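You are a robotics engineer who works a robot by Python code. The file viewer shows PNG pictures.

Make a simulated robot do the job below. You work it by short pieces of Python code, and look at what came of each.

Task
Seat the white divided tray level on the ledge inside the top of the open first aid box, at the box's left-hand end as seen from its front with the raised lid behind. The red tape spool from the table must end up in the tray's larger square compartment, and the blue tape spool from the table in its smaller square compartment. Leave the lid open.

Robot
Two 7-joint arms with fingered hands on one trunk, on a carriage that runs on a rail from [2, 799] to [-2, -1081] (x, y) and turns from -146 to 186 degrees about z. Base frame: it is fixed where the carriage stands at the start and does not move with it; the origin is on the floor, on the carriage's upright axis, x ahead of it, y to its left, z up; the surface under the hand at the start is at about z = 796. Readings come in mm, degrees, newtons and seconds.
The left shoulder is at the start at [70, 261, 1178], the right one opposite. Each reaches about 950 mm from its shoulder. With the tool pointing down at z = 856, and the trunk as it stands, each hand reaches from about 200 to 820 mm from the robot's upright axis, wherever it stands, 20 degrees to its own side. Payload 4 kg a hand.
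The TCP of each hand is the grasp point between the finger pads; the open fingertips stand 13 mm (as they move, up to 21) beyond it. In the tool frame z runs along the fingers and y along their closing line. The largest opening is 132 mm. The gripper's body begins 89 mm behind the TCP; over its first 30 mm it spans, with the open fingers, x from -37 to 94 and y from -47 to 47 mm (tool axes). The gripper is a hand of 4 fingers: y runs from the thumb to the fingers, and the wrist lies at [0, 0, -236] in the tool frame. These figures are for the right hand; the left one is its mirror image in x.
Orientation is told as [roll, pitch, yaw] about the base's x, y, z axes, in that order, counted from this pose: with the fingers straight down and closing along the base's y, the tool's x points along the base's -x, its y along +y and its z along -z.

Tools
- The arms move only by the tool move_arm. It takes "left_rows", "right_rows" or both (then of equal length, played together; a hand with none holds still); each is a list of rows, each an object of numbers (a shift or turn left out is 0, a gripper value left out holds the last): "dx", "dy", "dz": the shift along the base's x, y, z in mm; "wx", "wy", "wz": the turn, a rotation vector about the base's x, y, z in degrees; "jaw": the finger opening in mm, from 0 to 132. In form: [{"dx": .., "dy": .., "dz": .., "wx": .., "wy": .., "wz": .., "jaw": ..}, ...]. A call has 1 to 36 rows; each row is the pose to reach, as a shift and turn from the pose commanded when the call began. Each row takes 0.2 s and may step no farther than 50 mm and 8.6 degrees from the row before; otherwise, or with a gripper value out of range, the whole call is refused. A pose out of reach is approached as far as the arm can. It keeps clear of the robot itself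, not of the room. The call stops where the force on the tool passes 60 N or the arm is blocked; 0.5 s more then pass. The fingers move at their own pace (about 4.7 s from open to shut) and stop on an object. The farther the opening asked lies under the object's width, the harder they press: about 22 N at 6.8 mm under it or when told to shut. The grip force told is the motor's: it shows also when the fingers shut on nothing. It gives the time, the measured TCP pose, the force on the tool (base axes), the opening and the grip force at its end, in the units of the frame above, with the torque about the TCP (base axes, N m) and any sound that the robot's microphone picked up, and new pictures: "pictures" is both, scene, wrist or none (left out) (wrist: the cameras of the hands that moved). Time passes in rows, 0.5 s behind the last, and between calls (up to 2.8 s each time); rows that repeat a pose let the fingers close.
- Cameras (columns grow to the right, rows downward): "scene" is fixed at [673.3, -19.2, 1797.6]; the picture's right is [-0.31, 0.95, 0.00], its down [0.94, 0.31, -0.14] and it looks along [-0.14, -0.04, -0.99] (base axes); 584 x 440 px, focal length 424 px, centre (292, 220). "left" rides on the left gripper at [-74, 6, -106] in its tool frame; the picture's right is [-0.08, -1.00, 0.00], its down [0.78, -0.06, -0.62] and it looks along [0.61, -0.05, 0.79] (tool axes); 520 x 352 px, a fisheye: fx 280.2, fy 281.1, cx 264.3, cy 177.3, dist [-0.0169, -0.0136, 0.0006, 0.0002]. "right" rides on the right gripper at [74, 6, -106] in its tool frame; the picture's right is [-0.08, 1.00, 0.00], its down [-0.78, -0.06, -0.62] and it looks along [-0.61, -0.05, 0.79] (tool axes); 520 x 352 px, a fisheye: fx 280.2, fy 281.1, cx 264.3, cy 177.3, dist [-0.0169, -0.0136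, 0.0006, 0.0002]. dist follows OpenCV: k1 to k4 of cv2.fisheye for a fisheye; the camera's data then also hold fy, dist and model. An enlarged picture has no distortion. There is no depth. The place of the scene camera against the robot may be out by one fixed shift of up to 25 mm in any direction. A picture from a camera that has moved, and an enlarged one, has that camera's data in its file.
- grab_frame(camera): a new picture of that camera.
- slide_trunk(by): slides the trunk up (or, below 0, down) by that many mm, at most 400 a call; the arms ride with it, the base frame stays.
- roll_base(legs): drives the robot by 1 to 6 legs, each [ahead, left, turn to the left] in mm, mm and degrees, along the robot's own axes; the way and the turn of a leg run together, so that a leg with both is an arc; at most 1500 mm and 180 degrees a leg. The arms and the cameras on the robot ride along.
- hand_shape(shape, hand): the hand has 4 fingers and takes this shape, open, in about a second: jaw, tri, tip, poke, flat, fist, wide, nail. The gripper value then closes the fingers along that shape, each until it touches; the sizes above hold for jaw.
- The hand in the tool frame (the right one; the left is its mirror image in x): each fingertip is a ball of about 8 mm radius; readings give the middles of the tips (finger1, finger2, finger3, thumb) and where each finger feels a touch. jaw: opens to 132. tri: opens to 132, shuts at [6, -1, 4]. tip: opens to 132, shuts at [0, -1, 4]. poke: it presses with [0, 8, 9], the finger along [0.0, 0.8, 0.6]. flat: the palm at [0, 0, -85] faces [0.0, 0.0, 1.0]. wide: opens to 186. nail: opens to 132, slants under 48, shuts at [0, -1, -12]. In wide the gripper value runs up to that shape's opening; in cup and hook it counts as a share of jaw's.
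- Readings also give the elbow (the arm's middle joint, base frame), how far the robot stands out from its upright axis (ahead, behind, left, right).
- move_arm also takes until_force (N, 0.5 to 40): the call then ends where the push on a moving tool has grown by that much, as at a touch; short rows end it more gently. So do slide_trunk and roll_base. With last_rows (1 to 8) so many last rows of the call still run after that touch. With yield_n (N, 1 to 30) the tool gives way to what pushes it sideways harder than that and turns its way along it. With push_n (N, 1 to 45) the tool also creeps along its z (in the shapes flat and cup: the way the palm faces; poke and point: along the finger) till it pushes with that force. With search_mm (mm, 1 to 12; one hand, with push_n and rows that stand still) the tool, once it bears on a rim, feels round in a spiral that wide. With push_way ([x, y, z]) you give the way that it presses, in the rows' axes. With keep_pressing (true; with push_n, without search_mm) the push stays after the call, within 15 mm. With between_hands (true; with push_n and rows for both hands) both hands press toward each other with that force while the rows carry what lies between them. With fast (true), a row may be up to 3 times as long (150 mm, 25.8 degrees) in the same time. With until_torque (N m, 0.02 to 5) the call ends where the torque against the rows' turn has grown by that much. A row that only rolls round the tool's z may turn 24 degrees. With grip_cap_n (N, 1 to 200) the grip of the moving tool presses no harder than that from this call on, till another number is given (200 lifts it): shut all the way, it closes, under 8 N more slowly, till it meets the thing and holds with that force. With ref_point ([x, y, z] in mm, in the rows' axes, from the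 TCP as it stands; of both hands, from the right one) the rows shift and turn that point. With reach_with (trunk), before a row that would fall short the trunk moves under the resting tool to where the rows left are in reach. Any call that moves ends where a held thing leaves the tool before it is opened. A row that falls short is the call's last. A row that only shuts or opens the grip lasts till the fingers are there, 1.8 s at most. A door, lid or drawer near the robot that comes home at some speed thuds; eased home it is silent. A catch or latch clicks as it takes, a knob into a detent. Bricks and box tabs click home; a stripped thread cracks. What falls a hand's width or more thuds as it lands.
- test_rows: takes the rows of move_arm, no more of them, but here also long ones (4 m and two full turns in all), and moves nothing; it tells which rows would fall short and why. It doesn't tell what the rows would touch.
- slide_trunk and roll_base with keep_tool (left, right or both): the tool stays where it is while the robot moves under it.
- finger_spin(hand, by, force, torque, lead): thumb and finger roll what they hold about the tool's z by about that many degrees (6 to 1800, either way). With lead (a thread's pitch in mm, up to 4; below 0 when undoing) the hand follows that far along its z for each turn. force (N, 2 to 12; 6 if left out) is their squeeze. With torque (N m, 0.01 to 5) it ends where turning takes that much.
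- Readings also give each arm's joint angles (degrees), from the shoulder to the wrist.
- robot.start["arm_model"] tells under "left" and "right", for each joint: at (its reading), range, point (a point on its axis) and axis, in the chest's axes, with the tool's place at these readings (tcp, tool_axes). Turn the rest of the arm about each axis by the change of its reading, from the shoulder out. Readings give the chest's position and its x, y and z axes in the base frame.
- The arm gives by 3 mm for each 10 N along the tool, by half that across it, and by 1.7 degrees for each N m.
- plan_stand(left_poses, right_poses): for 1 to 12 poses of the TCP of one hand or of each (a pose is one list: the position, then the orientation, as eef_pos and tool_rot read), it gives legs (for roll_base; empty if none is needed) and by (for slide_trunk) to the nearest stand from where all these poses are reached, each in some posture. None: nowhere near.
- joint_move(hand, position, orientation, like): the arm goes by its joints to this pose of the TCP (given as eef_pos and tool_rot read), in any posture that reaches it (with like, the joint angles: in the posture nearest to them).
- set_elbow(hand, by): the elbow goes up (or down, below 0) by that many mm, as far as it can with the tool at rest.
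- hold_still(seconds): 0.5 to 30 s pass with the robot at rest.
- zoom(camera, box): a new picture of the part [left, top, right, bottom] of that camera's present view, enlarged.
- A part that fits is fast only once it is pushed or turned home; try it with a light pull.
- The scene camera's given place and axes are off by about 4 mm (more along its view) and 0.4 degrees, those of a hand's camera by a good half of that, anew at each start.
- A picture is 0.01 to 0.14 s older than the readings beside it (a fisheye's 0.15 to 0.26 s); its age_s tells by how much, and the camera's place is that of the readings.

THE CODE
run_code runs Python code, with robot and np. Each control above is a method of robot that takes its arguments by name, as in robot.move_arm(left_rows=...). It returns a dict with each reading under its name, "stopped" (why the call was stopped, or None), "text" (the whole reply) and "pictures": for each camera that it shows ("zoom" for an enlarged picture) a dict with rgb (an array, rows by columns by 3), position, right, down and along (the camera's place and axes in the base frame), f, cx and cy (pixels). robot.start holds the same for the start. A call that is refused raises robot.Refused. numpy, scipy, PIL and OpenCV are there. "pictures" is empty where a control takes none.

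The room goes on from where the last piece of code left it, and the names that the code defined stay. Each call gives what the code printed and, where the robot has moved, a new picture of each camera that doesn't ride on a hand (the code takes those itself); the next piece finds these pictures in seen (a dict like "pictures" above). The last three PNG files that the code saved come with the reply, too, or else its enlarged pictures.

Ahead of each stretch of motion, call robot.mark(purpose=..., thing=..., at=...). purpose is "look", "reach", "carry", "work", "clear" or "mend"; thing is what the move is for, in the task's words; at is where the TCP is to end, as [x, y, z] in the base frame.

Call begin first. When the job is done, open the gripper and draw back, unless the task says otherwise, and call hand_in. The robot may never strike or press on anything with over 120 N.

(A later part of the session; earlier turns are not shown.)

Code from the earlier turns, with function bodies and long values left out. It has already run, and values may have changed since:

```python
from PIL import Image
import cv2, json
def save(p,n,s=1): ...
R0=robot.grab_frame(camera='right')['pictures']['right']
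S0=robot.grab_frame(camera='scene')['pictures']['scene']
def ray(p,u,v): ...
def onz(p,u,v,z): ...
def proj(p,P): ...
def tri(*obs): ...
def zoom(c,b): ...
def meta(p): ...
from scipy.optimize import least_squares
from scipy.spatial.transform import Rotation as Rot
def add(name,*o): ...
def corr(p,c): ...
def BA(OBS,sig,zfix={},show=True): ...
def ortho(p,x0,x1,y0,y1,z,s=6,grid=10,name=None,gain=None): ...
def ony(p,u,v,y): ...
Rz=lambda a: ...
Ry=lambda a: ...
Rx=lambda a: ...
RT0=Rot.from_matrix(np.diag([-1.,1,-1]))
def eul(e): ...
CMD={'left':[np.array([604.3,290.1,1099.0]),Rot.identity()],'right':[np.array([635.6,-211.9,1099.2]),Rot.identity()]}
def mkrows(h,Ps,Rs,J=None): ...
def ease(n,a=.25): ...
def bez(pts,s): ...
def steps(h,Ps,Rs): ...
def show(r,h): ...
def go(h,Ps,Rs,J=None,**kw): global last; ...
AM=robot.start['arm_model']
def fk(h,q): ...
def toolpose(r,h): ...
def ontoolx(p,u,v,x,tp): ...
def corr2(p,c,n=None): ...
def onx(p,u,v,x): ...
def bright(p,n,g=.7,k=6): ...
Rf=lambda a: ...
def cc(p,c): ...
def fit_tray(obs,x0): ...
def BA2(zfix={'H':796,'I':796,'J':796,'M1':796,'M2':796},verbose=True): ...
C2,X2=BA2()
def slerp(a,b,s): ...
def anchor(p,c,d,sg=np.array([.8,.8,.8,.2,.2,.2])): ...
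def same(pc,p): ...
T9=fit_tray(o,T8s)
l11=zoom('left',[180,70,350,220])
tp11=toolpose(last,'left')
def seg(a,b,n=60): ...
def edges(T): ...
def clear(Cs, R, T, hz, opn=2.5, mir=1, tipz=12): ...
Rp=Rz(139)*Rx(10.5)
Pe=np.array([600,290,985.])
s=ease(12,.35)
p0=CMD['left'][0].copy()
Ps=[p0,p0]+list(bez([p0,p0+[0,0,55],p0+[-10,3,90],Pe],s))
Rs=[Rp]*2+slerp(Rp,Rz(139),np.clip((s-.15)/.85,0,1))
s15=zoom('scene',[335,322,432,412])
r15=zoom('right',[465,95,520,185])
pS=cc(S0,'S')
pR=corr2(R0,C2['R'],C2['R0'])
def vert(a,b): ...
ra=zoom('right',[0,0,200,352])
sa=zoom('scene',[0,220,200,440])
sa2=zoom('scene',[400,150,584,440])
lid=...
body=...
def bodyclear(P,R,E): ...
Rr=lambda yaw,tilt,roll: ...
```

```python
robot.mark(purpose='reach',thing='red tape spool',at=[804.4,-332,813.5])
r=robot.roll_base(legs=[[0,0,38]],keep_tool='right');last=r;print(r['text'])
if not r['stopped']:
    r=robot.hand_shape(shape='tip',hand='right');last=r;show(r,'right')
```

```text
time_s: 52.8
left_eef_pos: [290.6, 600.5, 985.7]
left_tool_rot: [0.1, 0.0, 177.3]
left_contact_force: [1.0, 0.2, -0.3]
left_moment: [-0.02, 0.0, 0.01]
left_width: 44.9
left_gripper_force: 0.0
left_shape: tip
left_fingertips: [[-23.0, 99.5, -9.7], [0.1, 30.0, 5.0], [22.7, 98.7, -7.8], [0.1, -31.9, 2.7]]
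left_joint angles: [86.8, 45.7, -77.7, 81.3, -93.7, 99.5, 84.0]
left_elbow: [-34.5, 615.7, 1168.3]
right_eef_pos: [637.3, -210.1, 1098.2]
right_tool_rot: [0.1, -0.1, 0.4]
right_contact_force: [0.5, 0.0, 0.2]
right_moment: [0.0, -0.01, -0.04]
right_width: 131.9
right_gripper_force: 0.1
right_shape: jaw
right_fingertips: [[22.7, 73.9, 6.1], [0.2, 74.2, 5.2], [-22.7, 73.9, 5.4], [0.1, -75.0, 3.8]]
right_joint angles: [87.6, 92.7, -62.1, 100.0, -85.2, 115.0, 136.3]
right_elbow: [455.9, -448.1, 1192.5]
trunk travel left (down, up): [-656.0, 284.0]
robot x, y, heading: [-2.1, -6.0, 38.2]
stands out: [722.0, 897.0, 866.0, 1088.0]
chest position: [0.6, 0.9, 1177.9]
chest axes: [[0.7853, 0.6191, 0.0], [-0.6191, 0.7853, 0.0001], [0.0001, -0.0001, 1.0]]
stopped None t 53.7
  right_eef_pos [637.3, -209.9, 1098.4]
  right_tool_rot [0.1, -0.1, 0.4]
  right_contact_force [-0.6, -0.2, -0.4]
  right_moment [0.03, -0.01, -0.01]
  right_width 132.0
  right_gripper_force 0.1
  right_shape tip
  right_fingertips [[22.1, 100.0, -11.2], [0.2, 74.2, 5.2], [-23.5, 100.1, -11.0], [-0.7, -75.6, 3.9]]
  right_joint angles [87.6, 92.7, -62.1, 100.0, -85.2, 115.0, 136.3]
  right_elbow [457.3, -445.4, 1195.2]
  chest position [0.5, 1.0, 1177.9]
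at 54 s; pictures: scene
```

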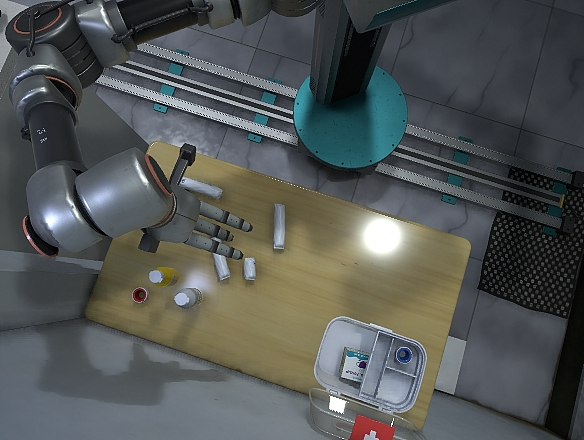

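```python
CMD['right']=[np.array([637.3,-210,1098.3]),eul([0.1,0,0.4])]
Rk=Rr(130,3,2.5);Pk=np.array([804.6,-332,810])-(Rk*RT0).apply([0,-.7,4.2])
s=ease(24,.25)
Ps=bez([CMD['right'][0],[760,-305,1085],Pk+[0,-3,190],Pk+[1,-1,110],Pk+[0,0,27]],s)
Rs=slerp(CMD['right'][1],Rk,np.r_[ease(19,.15),np.ones(5)])
print(Pk,steps('right',Ps,Rs))
hand=[([0,0,-128],[0,0,-135],42),([22,24,-102],[-22,24,-102],18),([0,-28,-102],[0,-28,-110],20),([0,0,-135],[0,0,-190],45),([0,0,-236],[0,0,-237],62),([-48,0,-111],[-48,0,-135],9),([40,6,-115],[80,6,-122],16),([0,-30,4],[0,-58,-44],11),([0,-58,-44],[0,-38,-90],13),([0,30,5],[0,55,-44],12)]+[([x,100,-8],[x,30,-95],12) for x in(-23,23)]+[([x,80,3],[x,30,-95],12) for x in(-23,23)]
def roomclear(P,R):
    M=R*RT0;b=w=1e9
    for a_,b_,r_ in hand:
        S=P+M.apply(seg(a_,b_,10))
        for c in (X2['ycap'],X2['gcap']):
            d=np.linalg.norm(S[:,:2]-c[:2],axis=1)
            for rad,top in ((23,880),(17,907)):
                b=min(b,(np.hypot(np.maximum(d-rad,0),np.maximum(S[:,2]-top,0))-r_).min())
        w=min(w,(898-S[:,0]-r_).min(),(np.hypot(np.maximum(785-S[:,0],0),np.maximum(S[:,1]+441,0))-r_).min())
    return round(b),round(w)
for p,R in zip(list(Ps)+[Pk],Rs+[Rk]): print(p,roomclear(p,R))
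print(robot.test_rows(right_rows=mkrows('right',list(Ps)+[Pk],Rs+[Rk]))['text'])
```

```text
[ 804.3 -332.5  814.2] (np.float64(21.041613180510357), np.float64(8.02242990044969))
[ 638.7 -211.1 1098.1] (201, 197)
[ 642.8 -214.3 1097.6] (197, 193)
[ 649.7 -219.6 1096.7] (191, 186)
[ 659.3 -227.  1094.9] (184, 175)
[ 671.7 -236.5 1092.1] (176, 162)
[ 686.6 -247.9 1087.6] (167, 146)
[ 702.5 -260.  1081.3] (159, 129)
[ 718.1 -271.8 1073.4] (150, 112)
[ 733.  -282.9 1063.6] (140, 96)
[ 747.  -293.3 1051.8] (130, 81)
[ 759.8 -302.7 1038.1] (115, 57)
[ 771.2 -310.9 1022.4] (100, 36)
[ 780.8 -317.8 1005. ] (84, 24)
[ 788.6 -323.2  986.2] (69, 19)
[ 794.6 -327.2  966.5] (56, 18)
[ 798.9 -329.9  946.1] (47, 19)
[ 801.8 -331.7  925.3] (43, 19)
[ 803.5 -332.5  904.3] (43, 17)
[ 804.3 -332.8  885.1] (40, 16)
[ 804.5 -332.8  869.3] (39, 16)
[ 804.5 -332.7  857. ] (36, 16)
[ 804.4 -332.6  848.2] (34, 16)
[ 804.4 -332.5  843. ] (32, 16)
[ 804.3 -332.5  841.2] (32, 16)
[ 804.3 -332.5  814.2] (19, 16)
every row is in reach
right fingertips at the last pose, as now bent (base frame): [[743.0, -413.0, 829.0], [747.0, -378.0, 813.0], [713.0, -378.0, 831.0], [862.0, -282.0, 807.0]]
at 54 s; pictures: scene
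```

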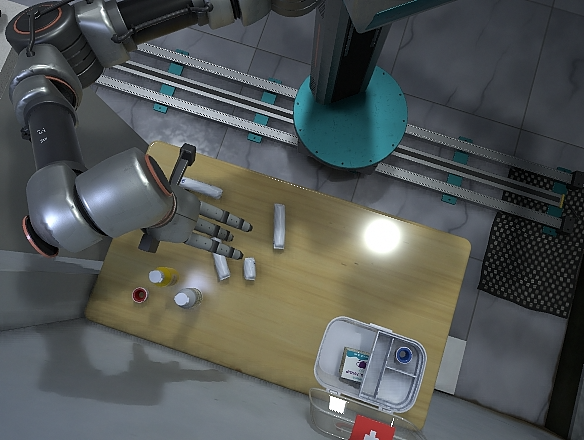

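```python
sw=zoom('scene',[0,130,200,280]);bright(sw,'s.png')
pw=cc(sw,'S')
def fkw(h,q,r=None):
    r=r or last;A=np.array(r['chest axes']).T;c=np.array(r['chest position'])
    m=AM[h];R=np.eye(3);t=np.zeros(3);pts=[];axs=[]
    for a,p,ax,qq in zip(m['at'],m['point'],m['axis'],q):
        p=np.array(p);ax=np.array(ax)/np.linalg.norm(ax);pts.append(c+A@(R@p+t));axs.append(A@R@ax)
        Ri=Rot.from_rotvec(ax*np.radians(qq-a)).as_matrix();t=R@(p-Ri@p)+t;R=R@Ri
    return c+A@(R@np.array(m['tcp'])+t),A@R@np.array(m['tool_axes']).T,pts,axs
P_,R_,pts,axs=fkw('right',last['right_joint angles']);print(P_,pts[3],pts[5],axs[5]*100)
im=cv2.resize(sw['rgb'],None,fx=2,fy=2,interpolation=cv2.INTER_CUBIC)
u=np.cross(axs[5],[0,0,1]);u/=np.linalg.norm(u);v=np.cross(axs[5],u)
for d,rad in [(50,48),(0,48),(-50,48),(-100,48),(-125,30)]:
    c=np.array([pts[5]+d*axs[5]+rad*(np.cos(a)*u+np.sin(a)*v) for a in np.linspace(0,2*np.pi,40)])
    cv2.polylines(im,[(proj(pw,c)*2).astype(np.int32)],True,(255,255,0),1)
Image.fromarray(im).save('s.png')
rp=zoom('right',[20,70,200,300]);bright(rp,'a.png')
```

```text
[ 637.4 -207.3 1098.2] [ 456.7 -447.3 1192.1] [ 637.  -207.4 1334.5] [-72.7  68.7  -0.1]
at 54 s; pictures: s.png, a.png
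```

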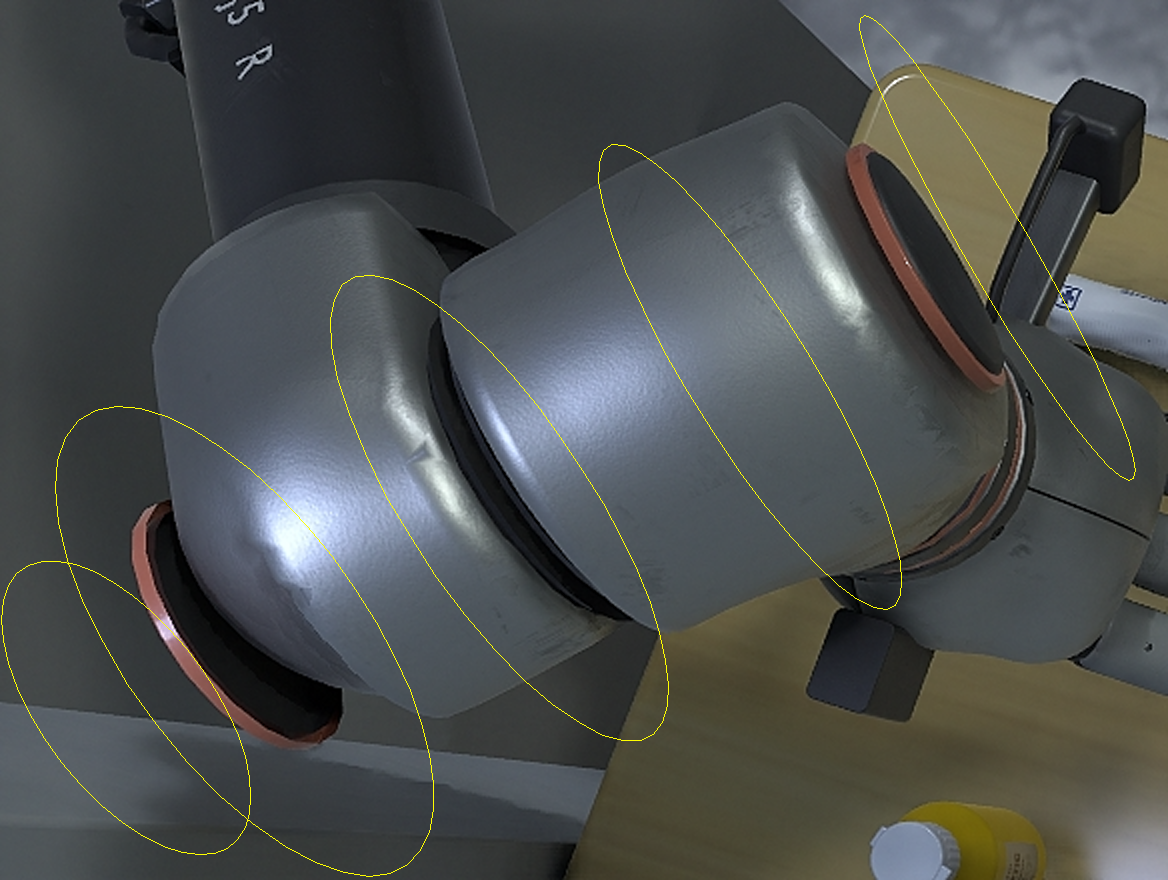

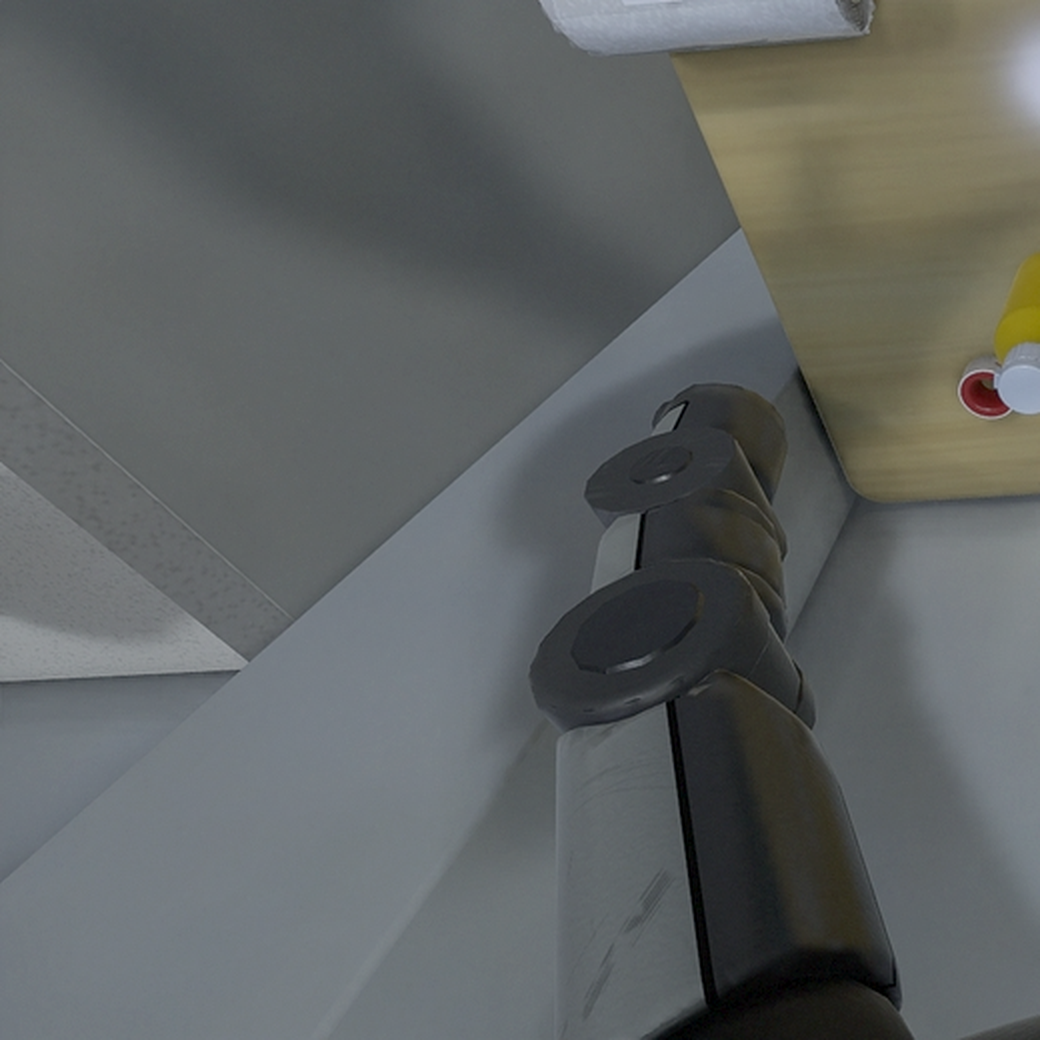

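```python
def ik(h,P,R,ez,q0):
    Mt=(R*RT0).as_matrix();rg=np.array(AM[h]['range'])
    def res(q):
        p,M,pts,axs=fkw(h,q)
        return np.r_[p-P,Rot.from_matrix(M@Mt.T).as_rotvec(degrees=True)*5,(pts[3][2]-ez)*.05]
    s=least_squares(res,np.clip(q0,rg[:,0]+.1,rg[:,1]-.1),bounds=(rg[:,0],rg[:,1]));return s.x,np.abs(s.fun[:6]).max()
def housing(h,q):
    p,M,pts,axs=fkw(h,q);a=axs[5];u=np.cross(a,[0,0,1]);u/=np.linalg.norm(u);v=np.cross(a,u)
    return np.array([pts[5]+d*a+rad*(np.cos(t)*u+np.sin(t)*v) for d,rad in [(43,27),(32,44),(0,46),(-45,44),(-80,42),(-103,27)] for t in np.linspace(0,2*np.pi,24)])
def wallc(S): return min((898-S[:,0]).min(),np.where((S[:,0]>785)&(S[:,1]<-443),S[:,1]+443,np.hypot(np.maximum(785-S[:,0],0),np.maximum(S[:,1]+443,0))).min())
q0=np.array(last['right_joint angles'])
for yaw,tilt,roll in [(130,3,2.5),(130,-3,3.5),(135,-3,3.5),(135,-5,3.5),(140,-4,3.5)]:
    R=Rr(yaw,tilt,roll);o_=[]
    for ez in (1050,1090,1140):
        q,e=ik('right',np.array([805,-333,812.5]),R,ez,q0);o_.append(round(wallc(housing('right',q))))
    print(yaw,tilt,roll,o_,roomclear(np.array([805,-333,812.5]),R),q)
lid2=np.vstack([lid,seg([858,80,888],[858,80,1036]),seg([840,153,1040],[890,153,1040])])
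for yaw,tilt,roll in [(38,22,6),(38,25,6),(38,28,6)]:
    R=Rr(yaw,tilt,roll);o_=[]
    for ez in (1070,1120,1170):
        q,e=ik('right',np.array([808,254.5,881.5]),R,ez,q0);H=housing('right',q);o_.append(round(np.linalg.norm(H[:,None]-lid2[None],axis=2).min()))
    print(yaw,tilt,roll,o_,round(wallc(H)),[round(bodyclear(np.array([808,254.5,881.5+d]),R,lid2)) for d in (0,15,30)],q,round(e,2))
```

```text
130 3 2.5 [3, 2, 2] (18, 15) [ 63.   80.6 -82.7  48.5 -79.1  76.5 -35.8]
130 -3 3.5 [23, 23, 22] (9, 28) [ 56.7  81.8 -73.2  54.8 -88.7  75.7 -29.2]
135 -3 3.5 [23, 23, 23] (7, 24) [ 55.5  82.  -71.9  55.4 -89.1  75.4 -33.8]
135 -5 3.5 [29, 28, 28] (4, 27) [ 52.2  82.6 -67.8  57.7 -91.9  74.8 -31.7]
140 -4 3.5 [26, 25, 25] (4, 20) [ 52.3  82.6 -68.1  57.1 -90.8  74.7 -37.4]
38 22 6 [25, 24, 24] 47 [21, 17, 13] [  90.3   32.9 -108.3   49.2  -77.9   53.8  106.3] 0.0
38 25 6 [28, 28, 27] 55 [23, 22, 18] [  90.3   34.8 -107.6   53.   -81.6   50.7  109.7] 0.0
38 28 6 [32, 31, 31] 62 [24, 27, 23] [  90.3   36.4 -107.3   56.5  -85.4   47.7  113.2] 0.0
at 54 s; pictures: none, as the robot has not moved
```

```python
Rk=Rr(128,-2.3,3.3);Pk=np.array([804.9,-332.6,808.5])-(Rk*RT0).apply([0,-.7,4.2])
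s=ease(24,.25)
Ps=bez([CMD['right'][0],[755,-295,1085],Pk+[0,3,190],Pk+[0,0,110],Pk+[0,0,29]],s)
Rs=slerp(CMD['right'][1],Rk,np.r_[ease(19,.15),np.ones(5)])
q=q0.copy();cl=[]
for p,R in zip(Ps,Rs):
    q,e=ik('right',p,R,1090+(p[2]-812)*.37,q);cl.append((*roomclear(p,R),round(wallc(housing('right',q)))))
cl=np.array(cl);print(cl.min(0),steps('right',Ps,Rs))
t=robot.test_rows(right_rows=mkrows('right',list(Ps)+[Pk],Rs+[Rk]))['text'];print(t)
if t.startswith('every') and cl.min()>=15:
    r=go('right',Ps,Rs,[44]*24,grip_cap_n=6)
    r16=zoom('right',[170,70,360,220]);bright(r16,'a.png');tp16=toolpose(last,'right')
    ortho(cc(r16,'R'),777,832,-360,-305,812,s=10,grid=5,gain=(0,170),name='o1.png')
    s16=zoom('scene',[0,200,200,350]);bright(s16,'s.png')
```

```text
[24 27 20] (np.float64(20.797108148108133), np.float64(7.907216263541072))
every row is in reach
right fingertips at the last pose, as now bent (base frame): [[739.0, -410.0, 831.0], [746.0, -377.0, 812.0], [711.0, -374.0, 829.0], [864.0, -285.0, 805.0]]
stopped None t 58.9
  right_eef_pos [804.0, -331.8, 841.5]
  right_tool_rot [3.2, 2.2, 127.8]
  right_contact_force [0.5, -0.6, 0.1]
  right_moment [-0.01, 0.02, 0.04]
  right_width 43.0
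  right_gripper_force 0.1
  right_shape tip
  right_fingertips [[23.2, 100.8, -10.7], [0.1, 29.9, 5.4], [-22.9, 101.5, -10.8], [-0.2, -31.3, 4.0]]
  right_joint angles [60.1, 83.1, -72.7, 56.0, -89.4, 79.7, -26.8]
  right_elbow [501.3, -406.9, 1148.6]
  right joints allow a turn about the tool's z of [190.0, -140.0]
  chest position [0.5, 1.0, 1177.9]
  cmd [ 804.4 -332.7  841.7] [  3.3   2.3 128.1]
at 59 s; pictures: scene, a.png, o1.png, s.png
```

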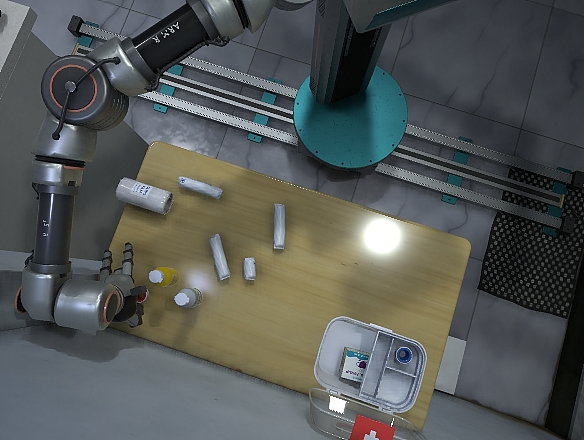

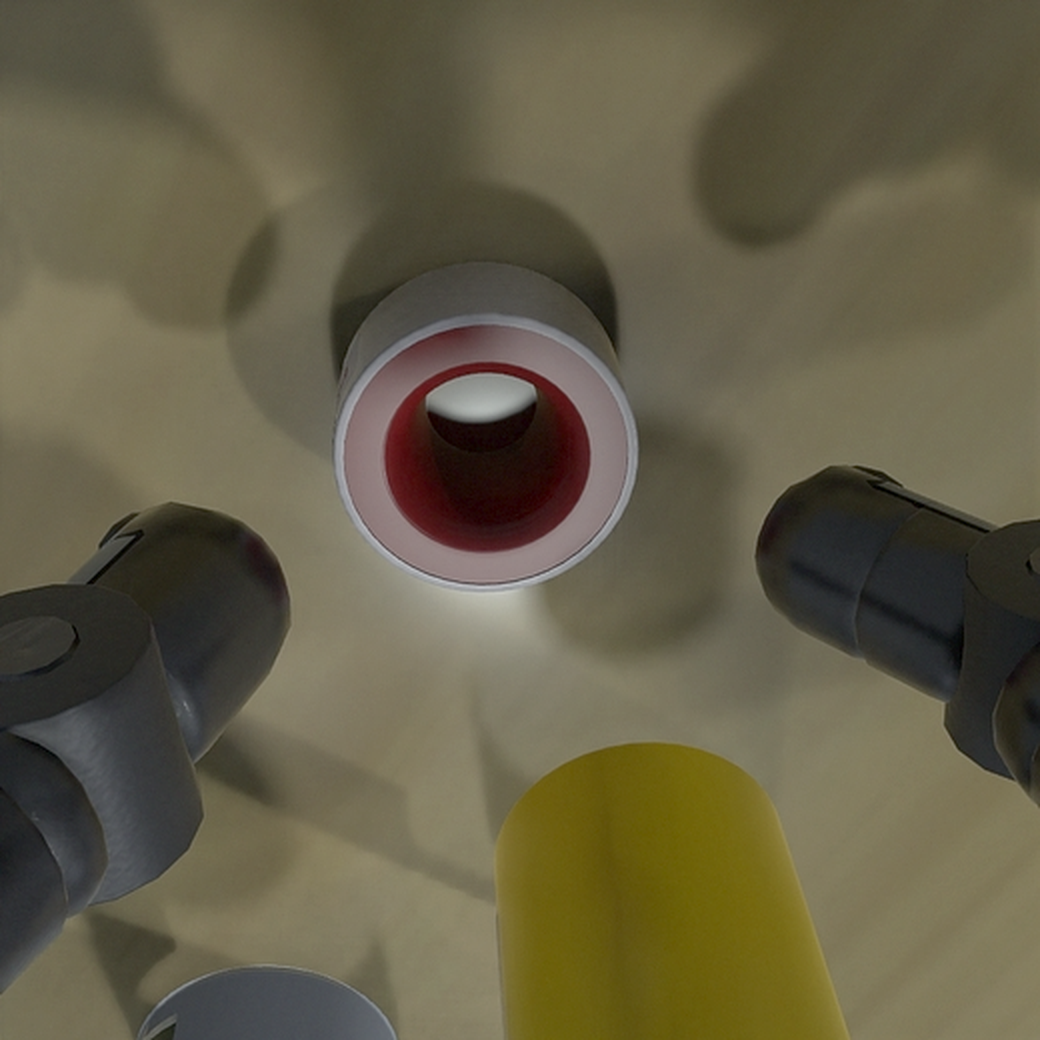

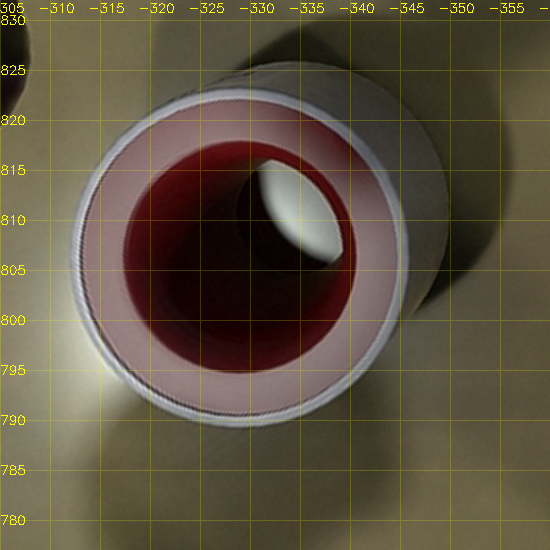

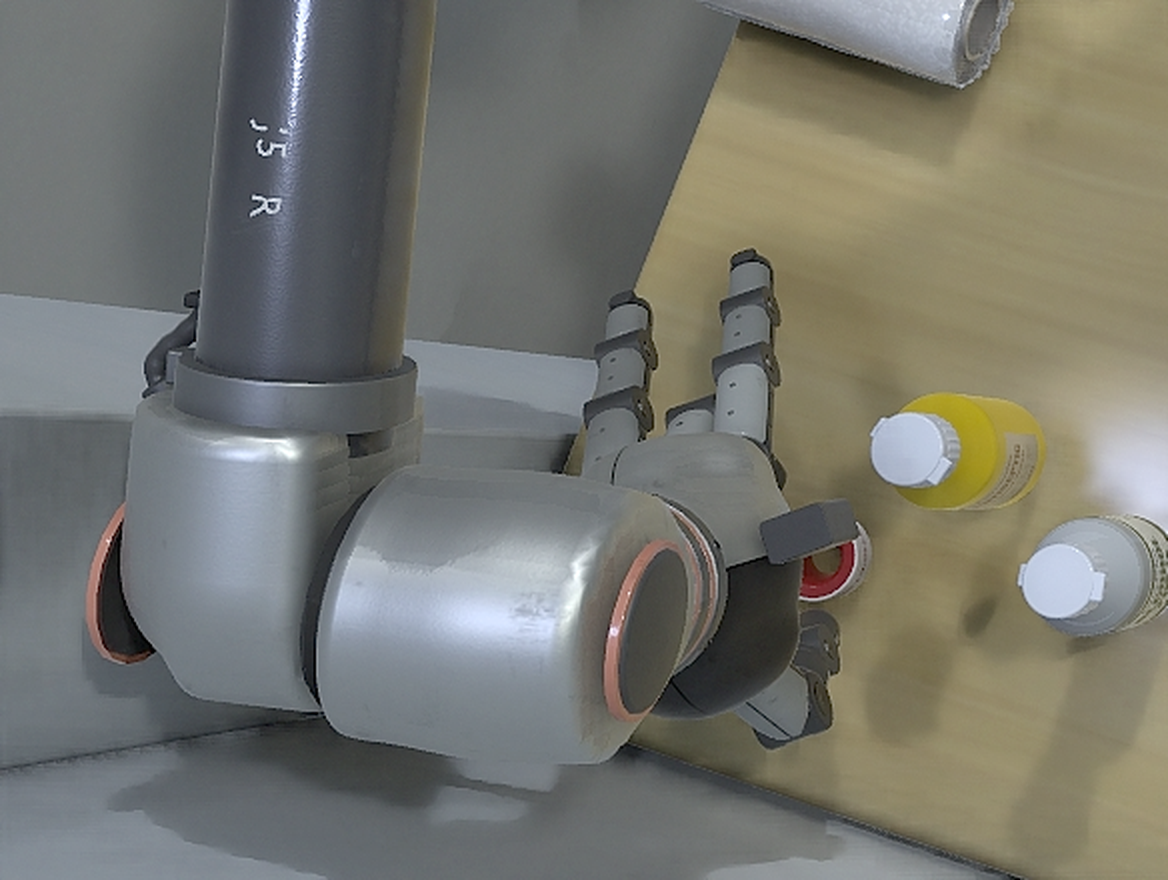

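```python
print('R',ontoolx(cc(r16,'R'),192/2,602/2,0,tp16),ontoolx(cc(r16,'R'),845/2,556/2,0,tp16))
print('L',ontoolx(cc(l11,'L'),878/2,626/2,0,tp11),ontoolx(cc(l11,'L'),140/2,578/2,0,tp11))
for z in (812,813,814.5,816):
    Q=onz(cc(r16,'R'),486/2,451/2,z);print(z,Q,Rz(128).inv().apply(Q-(tp16[0]+tp16[1]@[0,-.7,4.2])))
print('blue ref',Rz(137.5).inv().apply(onz(cc(l11,'L'),526/2,464/2,812)-(tp11[0]+tp11[1]@[0,-.7,4.2])))
print('bottle foot edge',onz(cc(r16,'R'),640/2,743/2,797),onz(cc(r16,'R'),640/2,743/2,797)-Q)
```

```text
R [  0.  -33.1   1.7] [ 0.  29.3  2.3]
L [  0.  -30.6   5.5] [ 0.  31.9  5.8]
812 [ 807.1 -330.   812. ] [ -0.3  -3.1 -25.3]
813 [ 807.4 -330.4  813. ] [ -0.8  -3.1 -24.3]
814.5 [ 807.8 -331.   814.5] [ -1.5  -3.1 -22.8]
816 [ 808.3 -331.5  816. ] [ -2.2  -3.1 -21.3]
blue ref [  1.3   1.3 -23.1]
bottle foot edge [ 759.6 -297.5  797. ] [-48.6  34.1 -19. ]
at 59 s; pictures: none, as the robot has not moved
```

```python
p0=CMD['right'][0].copy();Pk=np.array([p0[0]+2.2,p0[1]-.8,812.6])
s=ease(7,.35)
r=go('right',bez([p0,Pk+[0,0,20],Pk],s),[Rk]*7,until_force=2.5)
r17=zoom('right',[170,70,360,220]);bright(r17,'b.png')
if not r['stopped']:
    r=go('right',[Pk]*3,[Rk]*3,[25]*3,grip_cap_n=6)
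r18=zoom('right',[170,70,360,220]);bright(r18,'a.png');tp18=toolpose(last,'right')
s18=zoom('scene',[80,230,220,335]);bright(s18,'s.png')
```

```text
stopped None t 60.8
  right_eef_pos [806.9, -332.0, 814.8]
  right_tool_rot [3.5, 2.2, 127.8]
  right_contact_force [-0.6, -0.2, 0.5]
  right_moment [0.03, 0.01, 0.0]
  right_width 43.0
  right_gripper_force 0.1
  right_shape tip
  right_fingertips [[23.2, 100.8, -10.7], [0.1, 29.9, 5.4], [-22.9, 101.5, -10.8], [-0.2, -31.3, 4.0]]
  right_joint angles [57.2, 81.2, -73.6, 53.4, -87.8, 76.2, -28.0]
  right_elbow [504.1, -399.2, 1137.4]
  right joints allow a turn about the tool's z of [200.0, -140.0]
  chest position [0.6, 1.0, 1177.9]
  cmd [ 806.6 -333.5  812.6] [  3.3   2.3 128.1]
stopped None t 62.7
  right_eef_pos [806.9, -332.0, 815.0]
  right_tool_rot [3.3, 2.2, 127.9]
  right_contact_force [-0.3, 0.4, 0.3]
  right_mean force [-0.03, 0.04, -0.14]
  right_moment [0.03, -0.02, 0.03]
  right_width 28.7
  right_gripper_force 6.1
  right_shape tip
  right_fingertips [[22.7, 82.8, 0.9], [0.0, 20.9, 5.2], [-23.1, 83.2, 1.4], [0.2, -24.0, 3.6]]
  right_touch [None, [0.0, 15.4, 5.8], None, [0.2, -15.7, 3.3]]
  right_joint angles [57.2, 81.2, -73.6, 53.4, -87.8, 76.2, -28.0]
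  right_elbow [504.1, -399.2, 1137.4]
  right joints allow a turn about the tool's z of [200.0, -140.0]
  chest position [0.5, 1.0, 1177.9]
  cmd [ 806.6 -333.5  812.6] [  3.3   2.3 128.1]
at 63 s; pictures: scene, b.png, a.png, s.png
```

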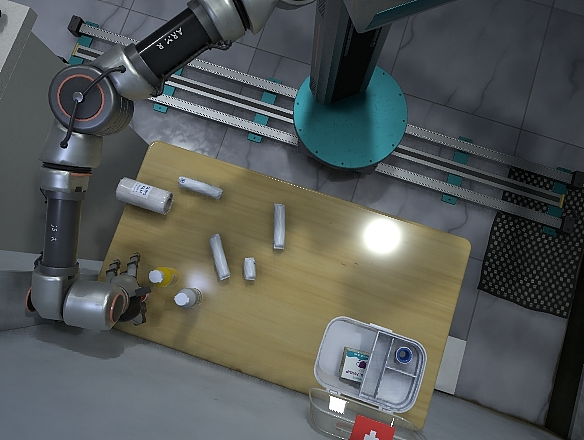

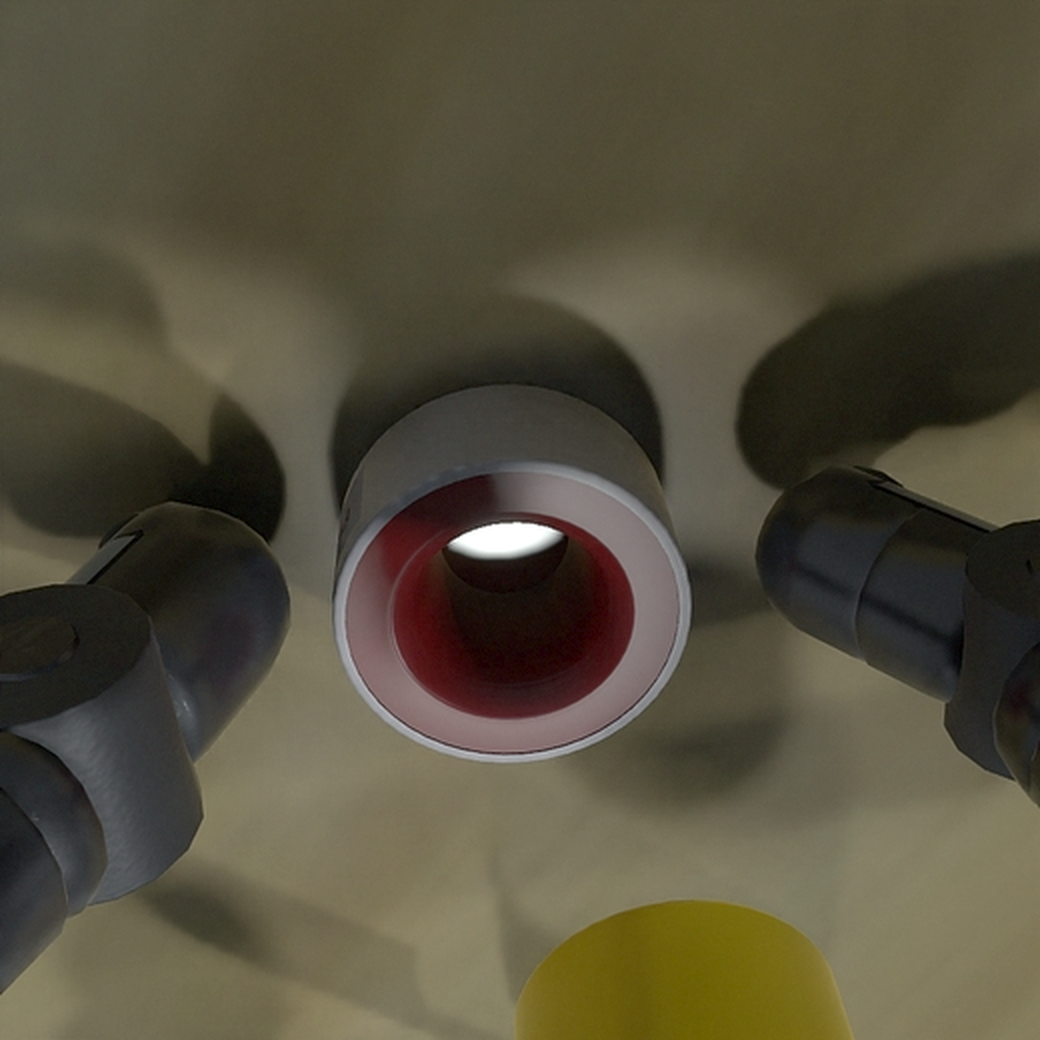

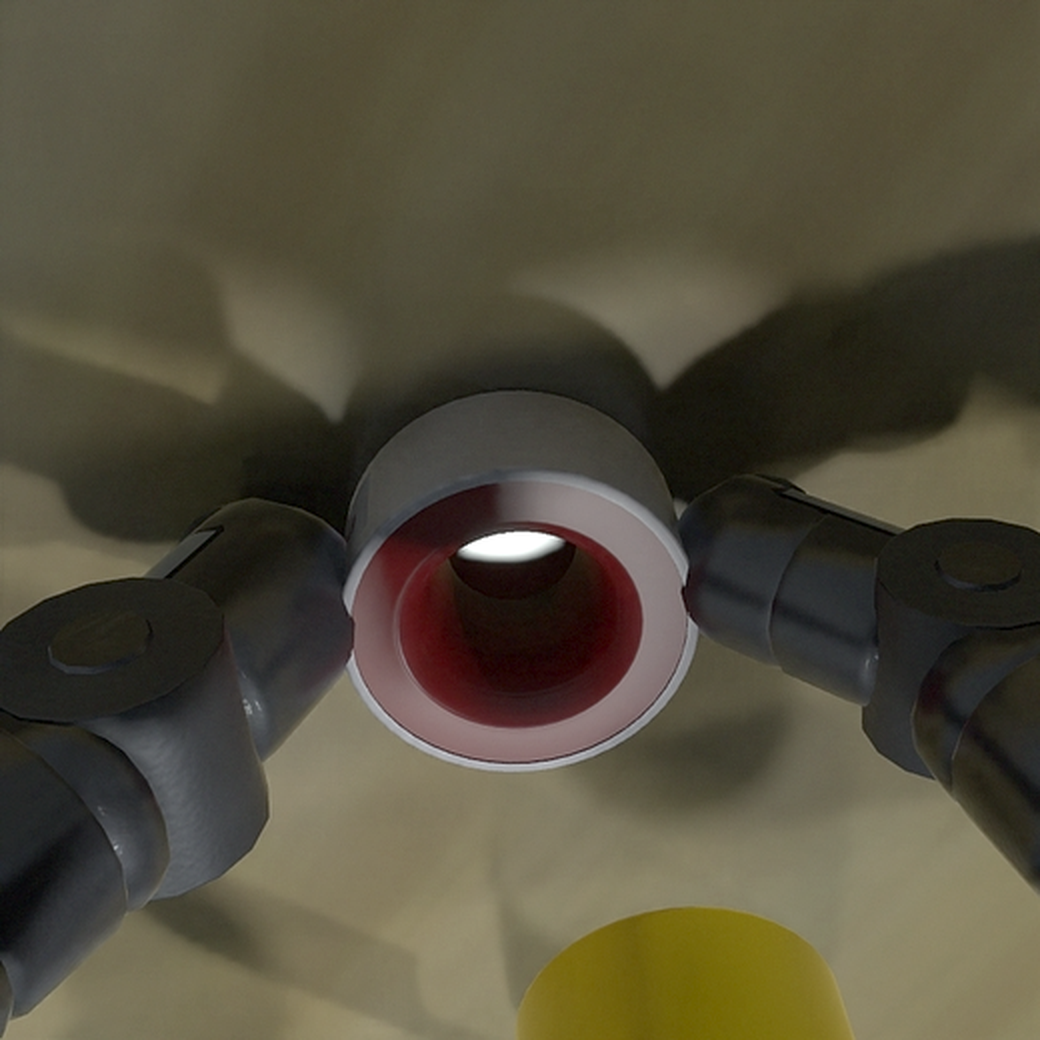

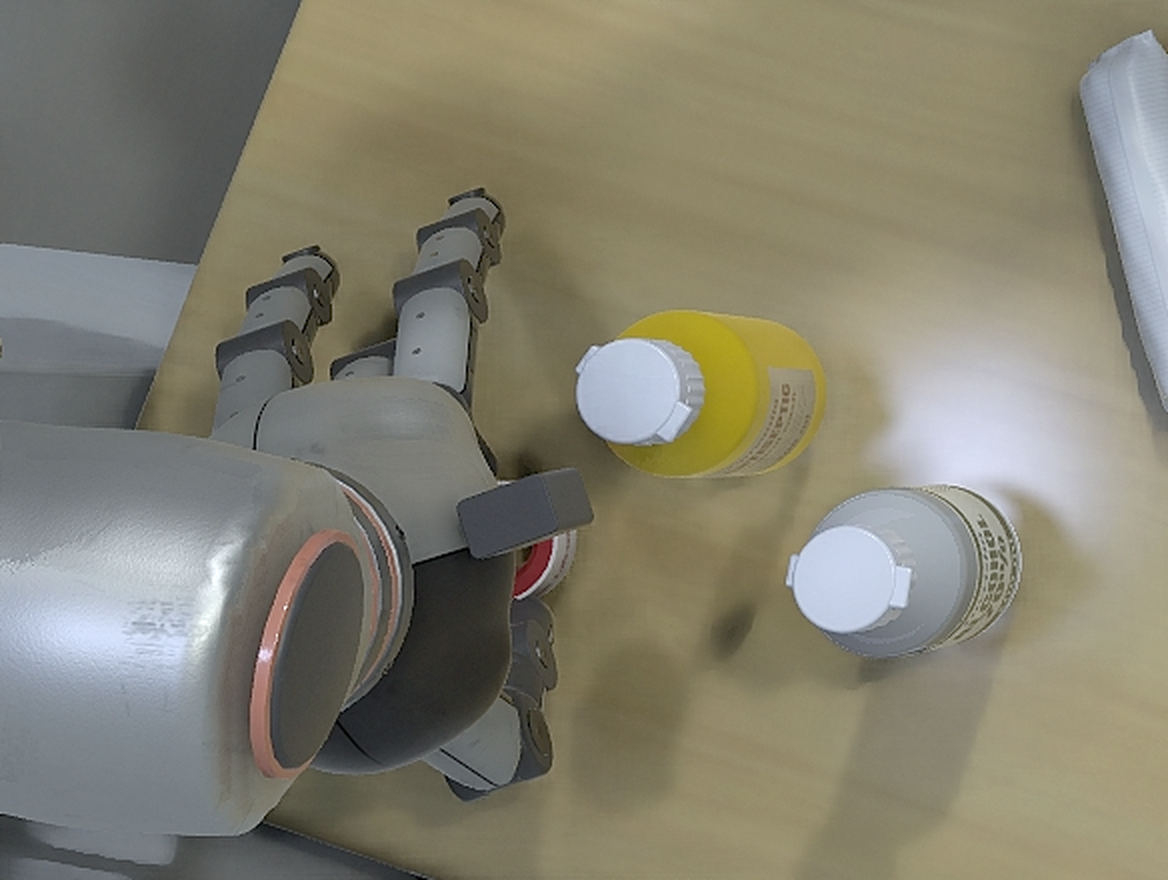

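```python
p0=CMD['right'][0].copy();Pk=p0+[-.4,.4,-2.6]
robot.mark(purpose='mend',thing='red tape spool',at=[float(Pk[0]),float(Pk[1]),812.4])
r=go('right',[p0,Pk,Pk,Pk,Pk,Pk],[Rk]*6,[37,37,37,25,25,25],grip_cap_n=6)
r18=zoom('right',[170,70,360,220]);bright(r18,'a.png');tp18=toolpose(last,'right')
```

```text
stopped None t 65.8
  right_eef_pos [805.1, -331.5, 812.5]
  right_tool_rot [3.1, 2.2, 127.8]
  right_contact_force [0.1, 0.1, 3.0]
  right_mean force [0.85, 0.23, 2.8]
  right_moment [0.09, -0.06, 0.0]
  right_width 30.2
  right_gripper_force 5.8
  right_shape tip
  right_fingertips [[23.2, 84.9, 0.0], [0.0, 20.9, 5.2], [-22.9, 88.7, -0.8], [0.2, -26.0, 2.7]]
  right_touch [None, [0.2, 15.5, 4.8], None, [-1.5, -21.9, 7.8]]
  right_joint angles [56.9, 81.4, -73.7, 53.8, -87.5, 75.7, -27.7]
  right_elbow [500.2, -398.8, 1139.3]
  right joints allow a turn about the tool's z of [200.0, -140.0]
  chest position [0.2, 1.2, 1177.9]
  cmd [ 806.2 -333.1  810. ] [  3.3   2.3 128.1]
at 66 s; pictures: scene, a.png
```

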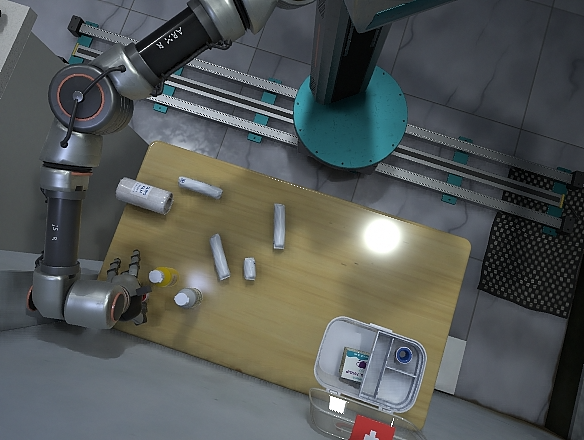

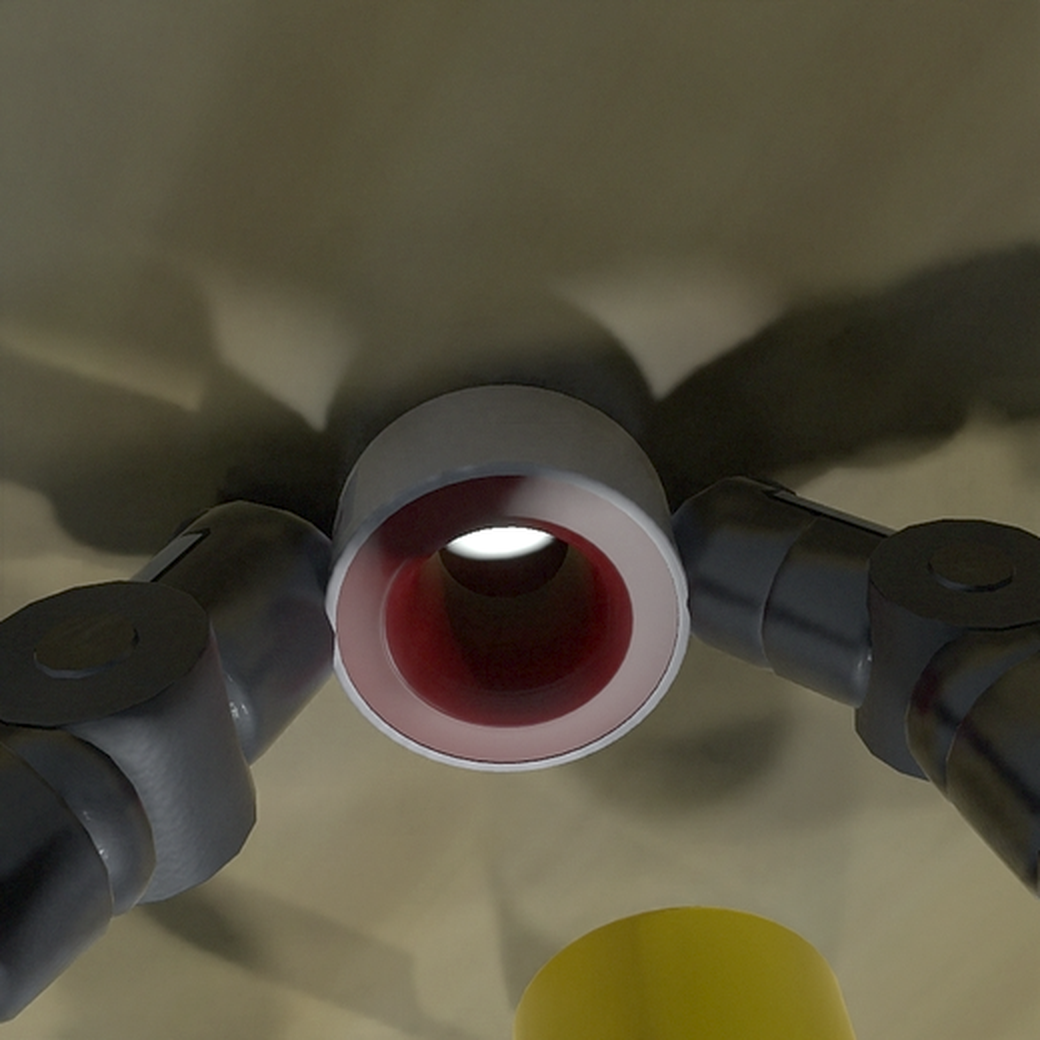

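```python
off=np.array(last['right_eef_pos'])-CMD['right'][0];print(off)
Rq=Rr(38,26,6.5);Pq=np.array([807.5,254,881.5])
robot.mark(purpose='carry',thing='red tape spool',at=[float(v) for v in Pq])
p0=CMD['right'][0].copy()
def polyspline(segs,s):
    B=np.vstack([bez(g,np.linspace(0,1,200)) for g in segs]);L=np.r_[0,np.cumsum(np.linalg.norm(np.diff(B,axis=0),axis=1))]
    return np.array([np.interp(np.array(s)*L[-1],L,B[:,k]) for k in range(3)]).T
s=ease(32,.38)
Ps=polyspline([[p0,p0+[0,0,120],p0+[0,0,165],[790,-220,978]],[[790,-220,978],[770,-70,982],[770,130,965],[800,248,955],Pq+[0,0,30]]],s)
tt=np.clip((Ps[:,1]+290)/420,0,1);tt=.5*tt+.5*tt*tt*(3-2*tt)
Rs=slerp(Rk,Rq,tt);print(steps('right',Ps,Rs))
q=np.array(last['right_joint angles'])
lid3=np.vstack([lid2]+[seg([858,80,z],[858,298,z]) for z in (930,980)])
for p,R in zip(Ps,Rs):
    q,e=ik('right',p,R,1140+(p[2]-812)*.3,q);H=housing('right',q)
    low=min((p+(R*RT0).apply(v))[2] for v in ([23,85,12],[0,0,18],[0,-29,14]))
    print(p,roomclear(p,R),round(wallc(H)),'lid',round(bodyclear(p,R,lid3)),round(np.linalg.norm(H[:,None]-lid3[None],axis=2).min()),'low',round(low))
print(robot.test_rows(right_rows=mkrows('right',list(Ps)+[Pq],Rs+[Rq]))['text'])
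```

```text
[-1.1  1.6  2.5]
(np.float64(37.08756002439795), np.float64(10.538311512102222))
[ 806.2 -333.1  811.5] (11, 25) 19 lid 328 352 low 794
[ 806.2 -333.1  816.1] (14, 25) 19 lid 328 352 low 798
[ 806.2 -333.1  823.7] (19, 25) 19 lid 329 352 low 806
[ 806.2 -333.1  834.4] (24, 25) 19 lid 329 353 low 816
[ 806.2 -333.   848.1] (27, 25) 20 lid 331 354 low 830
[ 806.2 -332.6  864.9] (31, 25) 20 lid 333 356 low 847
[ 806.  -331.5  884.7] (37, 25) 21 lid 335 358 low 867
[ 805.6 -328.8  907.4] (43, 26) 24 lid 338 360 low 889
[ 804.6 -321.7  932.2] (41, 27) 30 lid 339 361 low 914
[ 802.2 -305.1  955.6] (44, 29) 30 lid 332 353 low 938
[ 798.2 -277.2  970.3] (49, 33) 29 lid 309 336 low 952
[ 793.3 -243.1  976.6] (56, 37) 29 lid 280 315 low 959
[ 788.3 -206.4  978.3] (55, 42) 31 lid 251 294 low 960
[ 784.3 -169.6  978.5] (60, 44) 33 lid 222 275 low 961
[ 781.3 -132.6  978.1] (83, 46) 38 lid 194 257 low 960
[779.2 -95.6 977.1] (116, 49) 42 lid 167 241 low 959
[777.9 -58.6 975.6] (144, 54) 48 lid 140 227 low 957
[777.4 -21.5 973.6] (165, 59) 56 lid 114 212 low 956
[777.6  15.5 971.3] (184, 65) 63 lid 91 195 low 954
[778.7  52.4 968.4] (210, 71) 70 lid 67 176 low 952
[780.6  87.3 965.1] (239, 75) 75 lid 51 157 low 949
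[782.9 119.  961.5] (264, 78) 78 lid 42 139 low 945
[785.8 147.6 957.5] (289, 76) 77 lid 39 123 low 941
[788.9 172.9 953.1] (312, 73) 73 lid 33 113 low 937
[792.3 195.  948.3] (330, 70) 70 lid 28 105 low 932
[795.7 213.8 943. ] (345, 66) 67 lid 25 98 low 927
[799.  229.1 937. ] (357, 63) 64 lid 22 86 low 921
[802.  240.7 930.4] (366, 60) 61 lid 20 75 low 914
[804.6 248.4 923.5] (371, 57) 59 lid 19 66 low 907
[806.3 252.4 917.2] (371, 56) 57 lid 19 59 low 901
[807.2 253.7 913. ] (370, 55) 57 lid 19 54 low 897
[807.5 254.  911.5] (370, 54) 56 lid 19 53 low 895
every row is in reach
right fingertips at the last pose, as now bent (base frame): [[738.0, 310.0, 882.0], [796.0, 274.0, 880.0], [770.0, 337.0, 903.0], [823.0, 237.0, 877.0]]
at 66 s; pictures: scene
```

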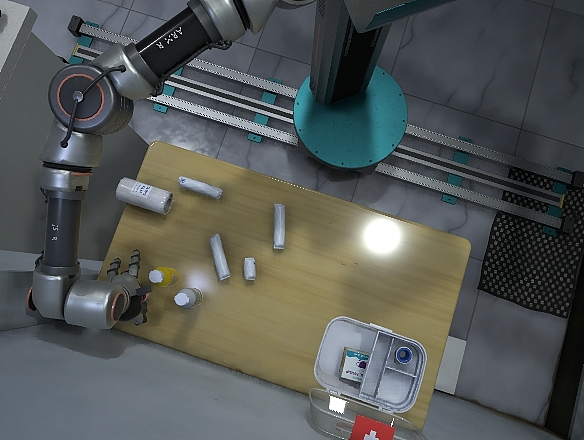

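```python
s=ease(35,.36)
Ps=polyspline([[p0,p0+[0,0,120],p0+[0,0,165],[790,-220,978]],[[790,-220,978],[768,-70,982],[765,130,965],[797,248,955],Pq+[0,0,29]]],s)
tt=np.clip((Ps[:,1]+300)/460,0,1);tt=.7*tt+.3*tt*tt*(3-2*tt)
Rs=slerp(Rk,Rq,tt);st=steps('right',Ps,Rs)
mc=min(min(bodyclear(p,R,lid3),*roomclear(p,R)) for p,R in list(zip(Ps,Rs))[3:]);print(st,mc)
if st[1]<8.6 and mc>15:
    r=go('right',Ps,Rs)
    r19=zoom('right',[110,20,420,300]);bright(r19,'a.png');tp19=toolpose(last,'right')
    ortho(cc(r19,'R'),700,870,175,320,T9[2]+22,s=6,gain=(0,170),name='o1.png')
    s19=zoom('scene',[310,310,470,430]);bright(s19,'s.png')
```

```text
(np.float64(32.908717047505974), np.float64(7.856852620694972)) 18.938845185584825
stopped None t 73.1
  right_eef_pos [807.4, 255.6, 910.2]
  right_tool_rot [7.1, -25.9, 34.8]
  right_contact_force [0.0, 0.1, -0.2]
  right_moment [0.0, 0.03, -0.01]
  right_width 29.1
  right_gripper_force 5.8
  right_shape tip
  right_fingertips [[22.9, 79.7, 2.9], [0.0, 20.9, 5.2], [-23.6, 87.8, -1.5], [-0.3, -23.8, 2.9]]
  right_touch [None, [-0.2, 14.8, 4.8], None, [0.1, -16.0, 3.3]]
  right_joint angles [75.6, 35.4, -68.1, 55.6, -109.6, 67.6, 109.3]
  right_elbow [580.5, -118.8, 1108.6]
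  right joints allow a turn about the tool's z of [60.0, -280.0]
  chest position [0.5, 1.1, 1177.6]
  cmd [807.5 254.  910.5] [  7.2 -25.8  34.8]
at 73 s; pictures: scene, a.png, o1.png, s.png
```

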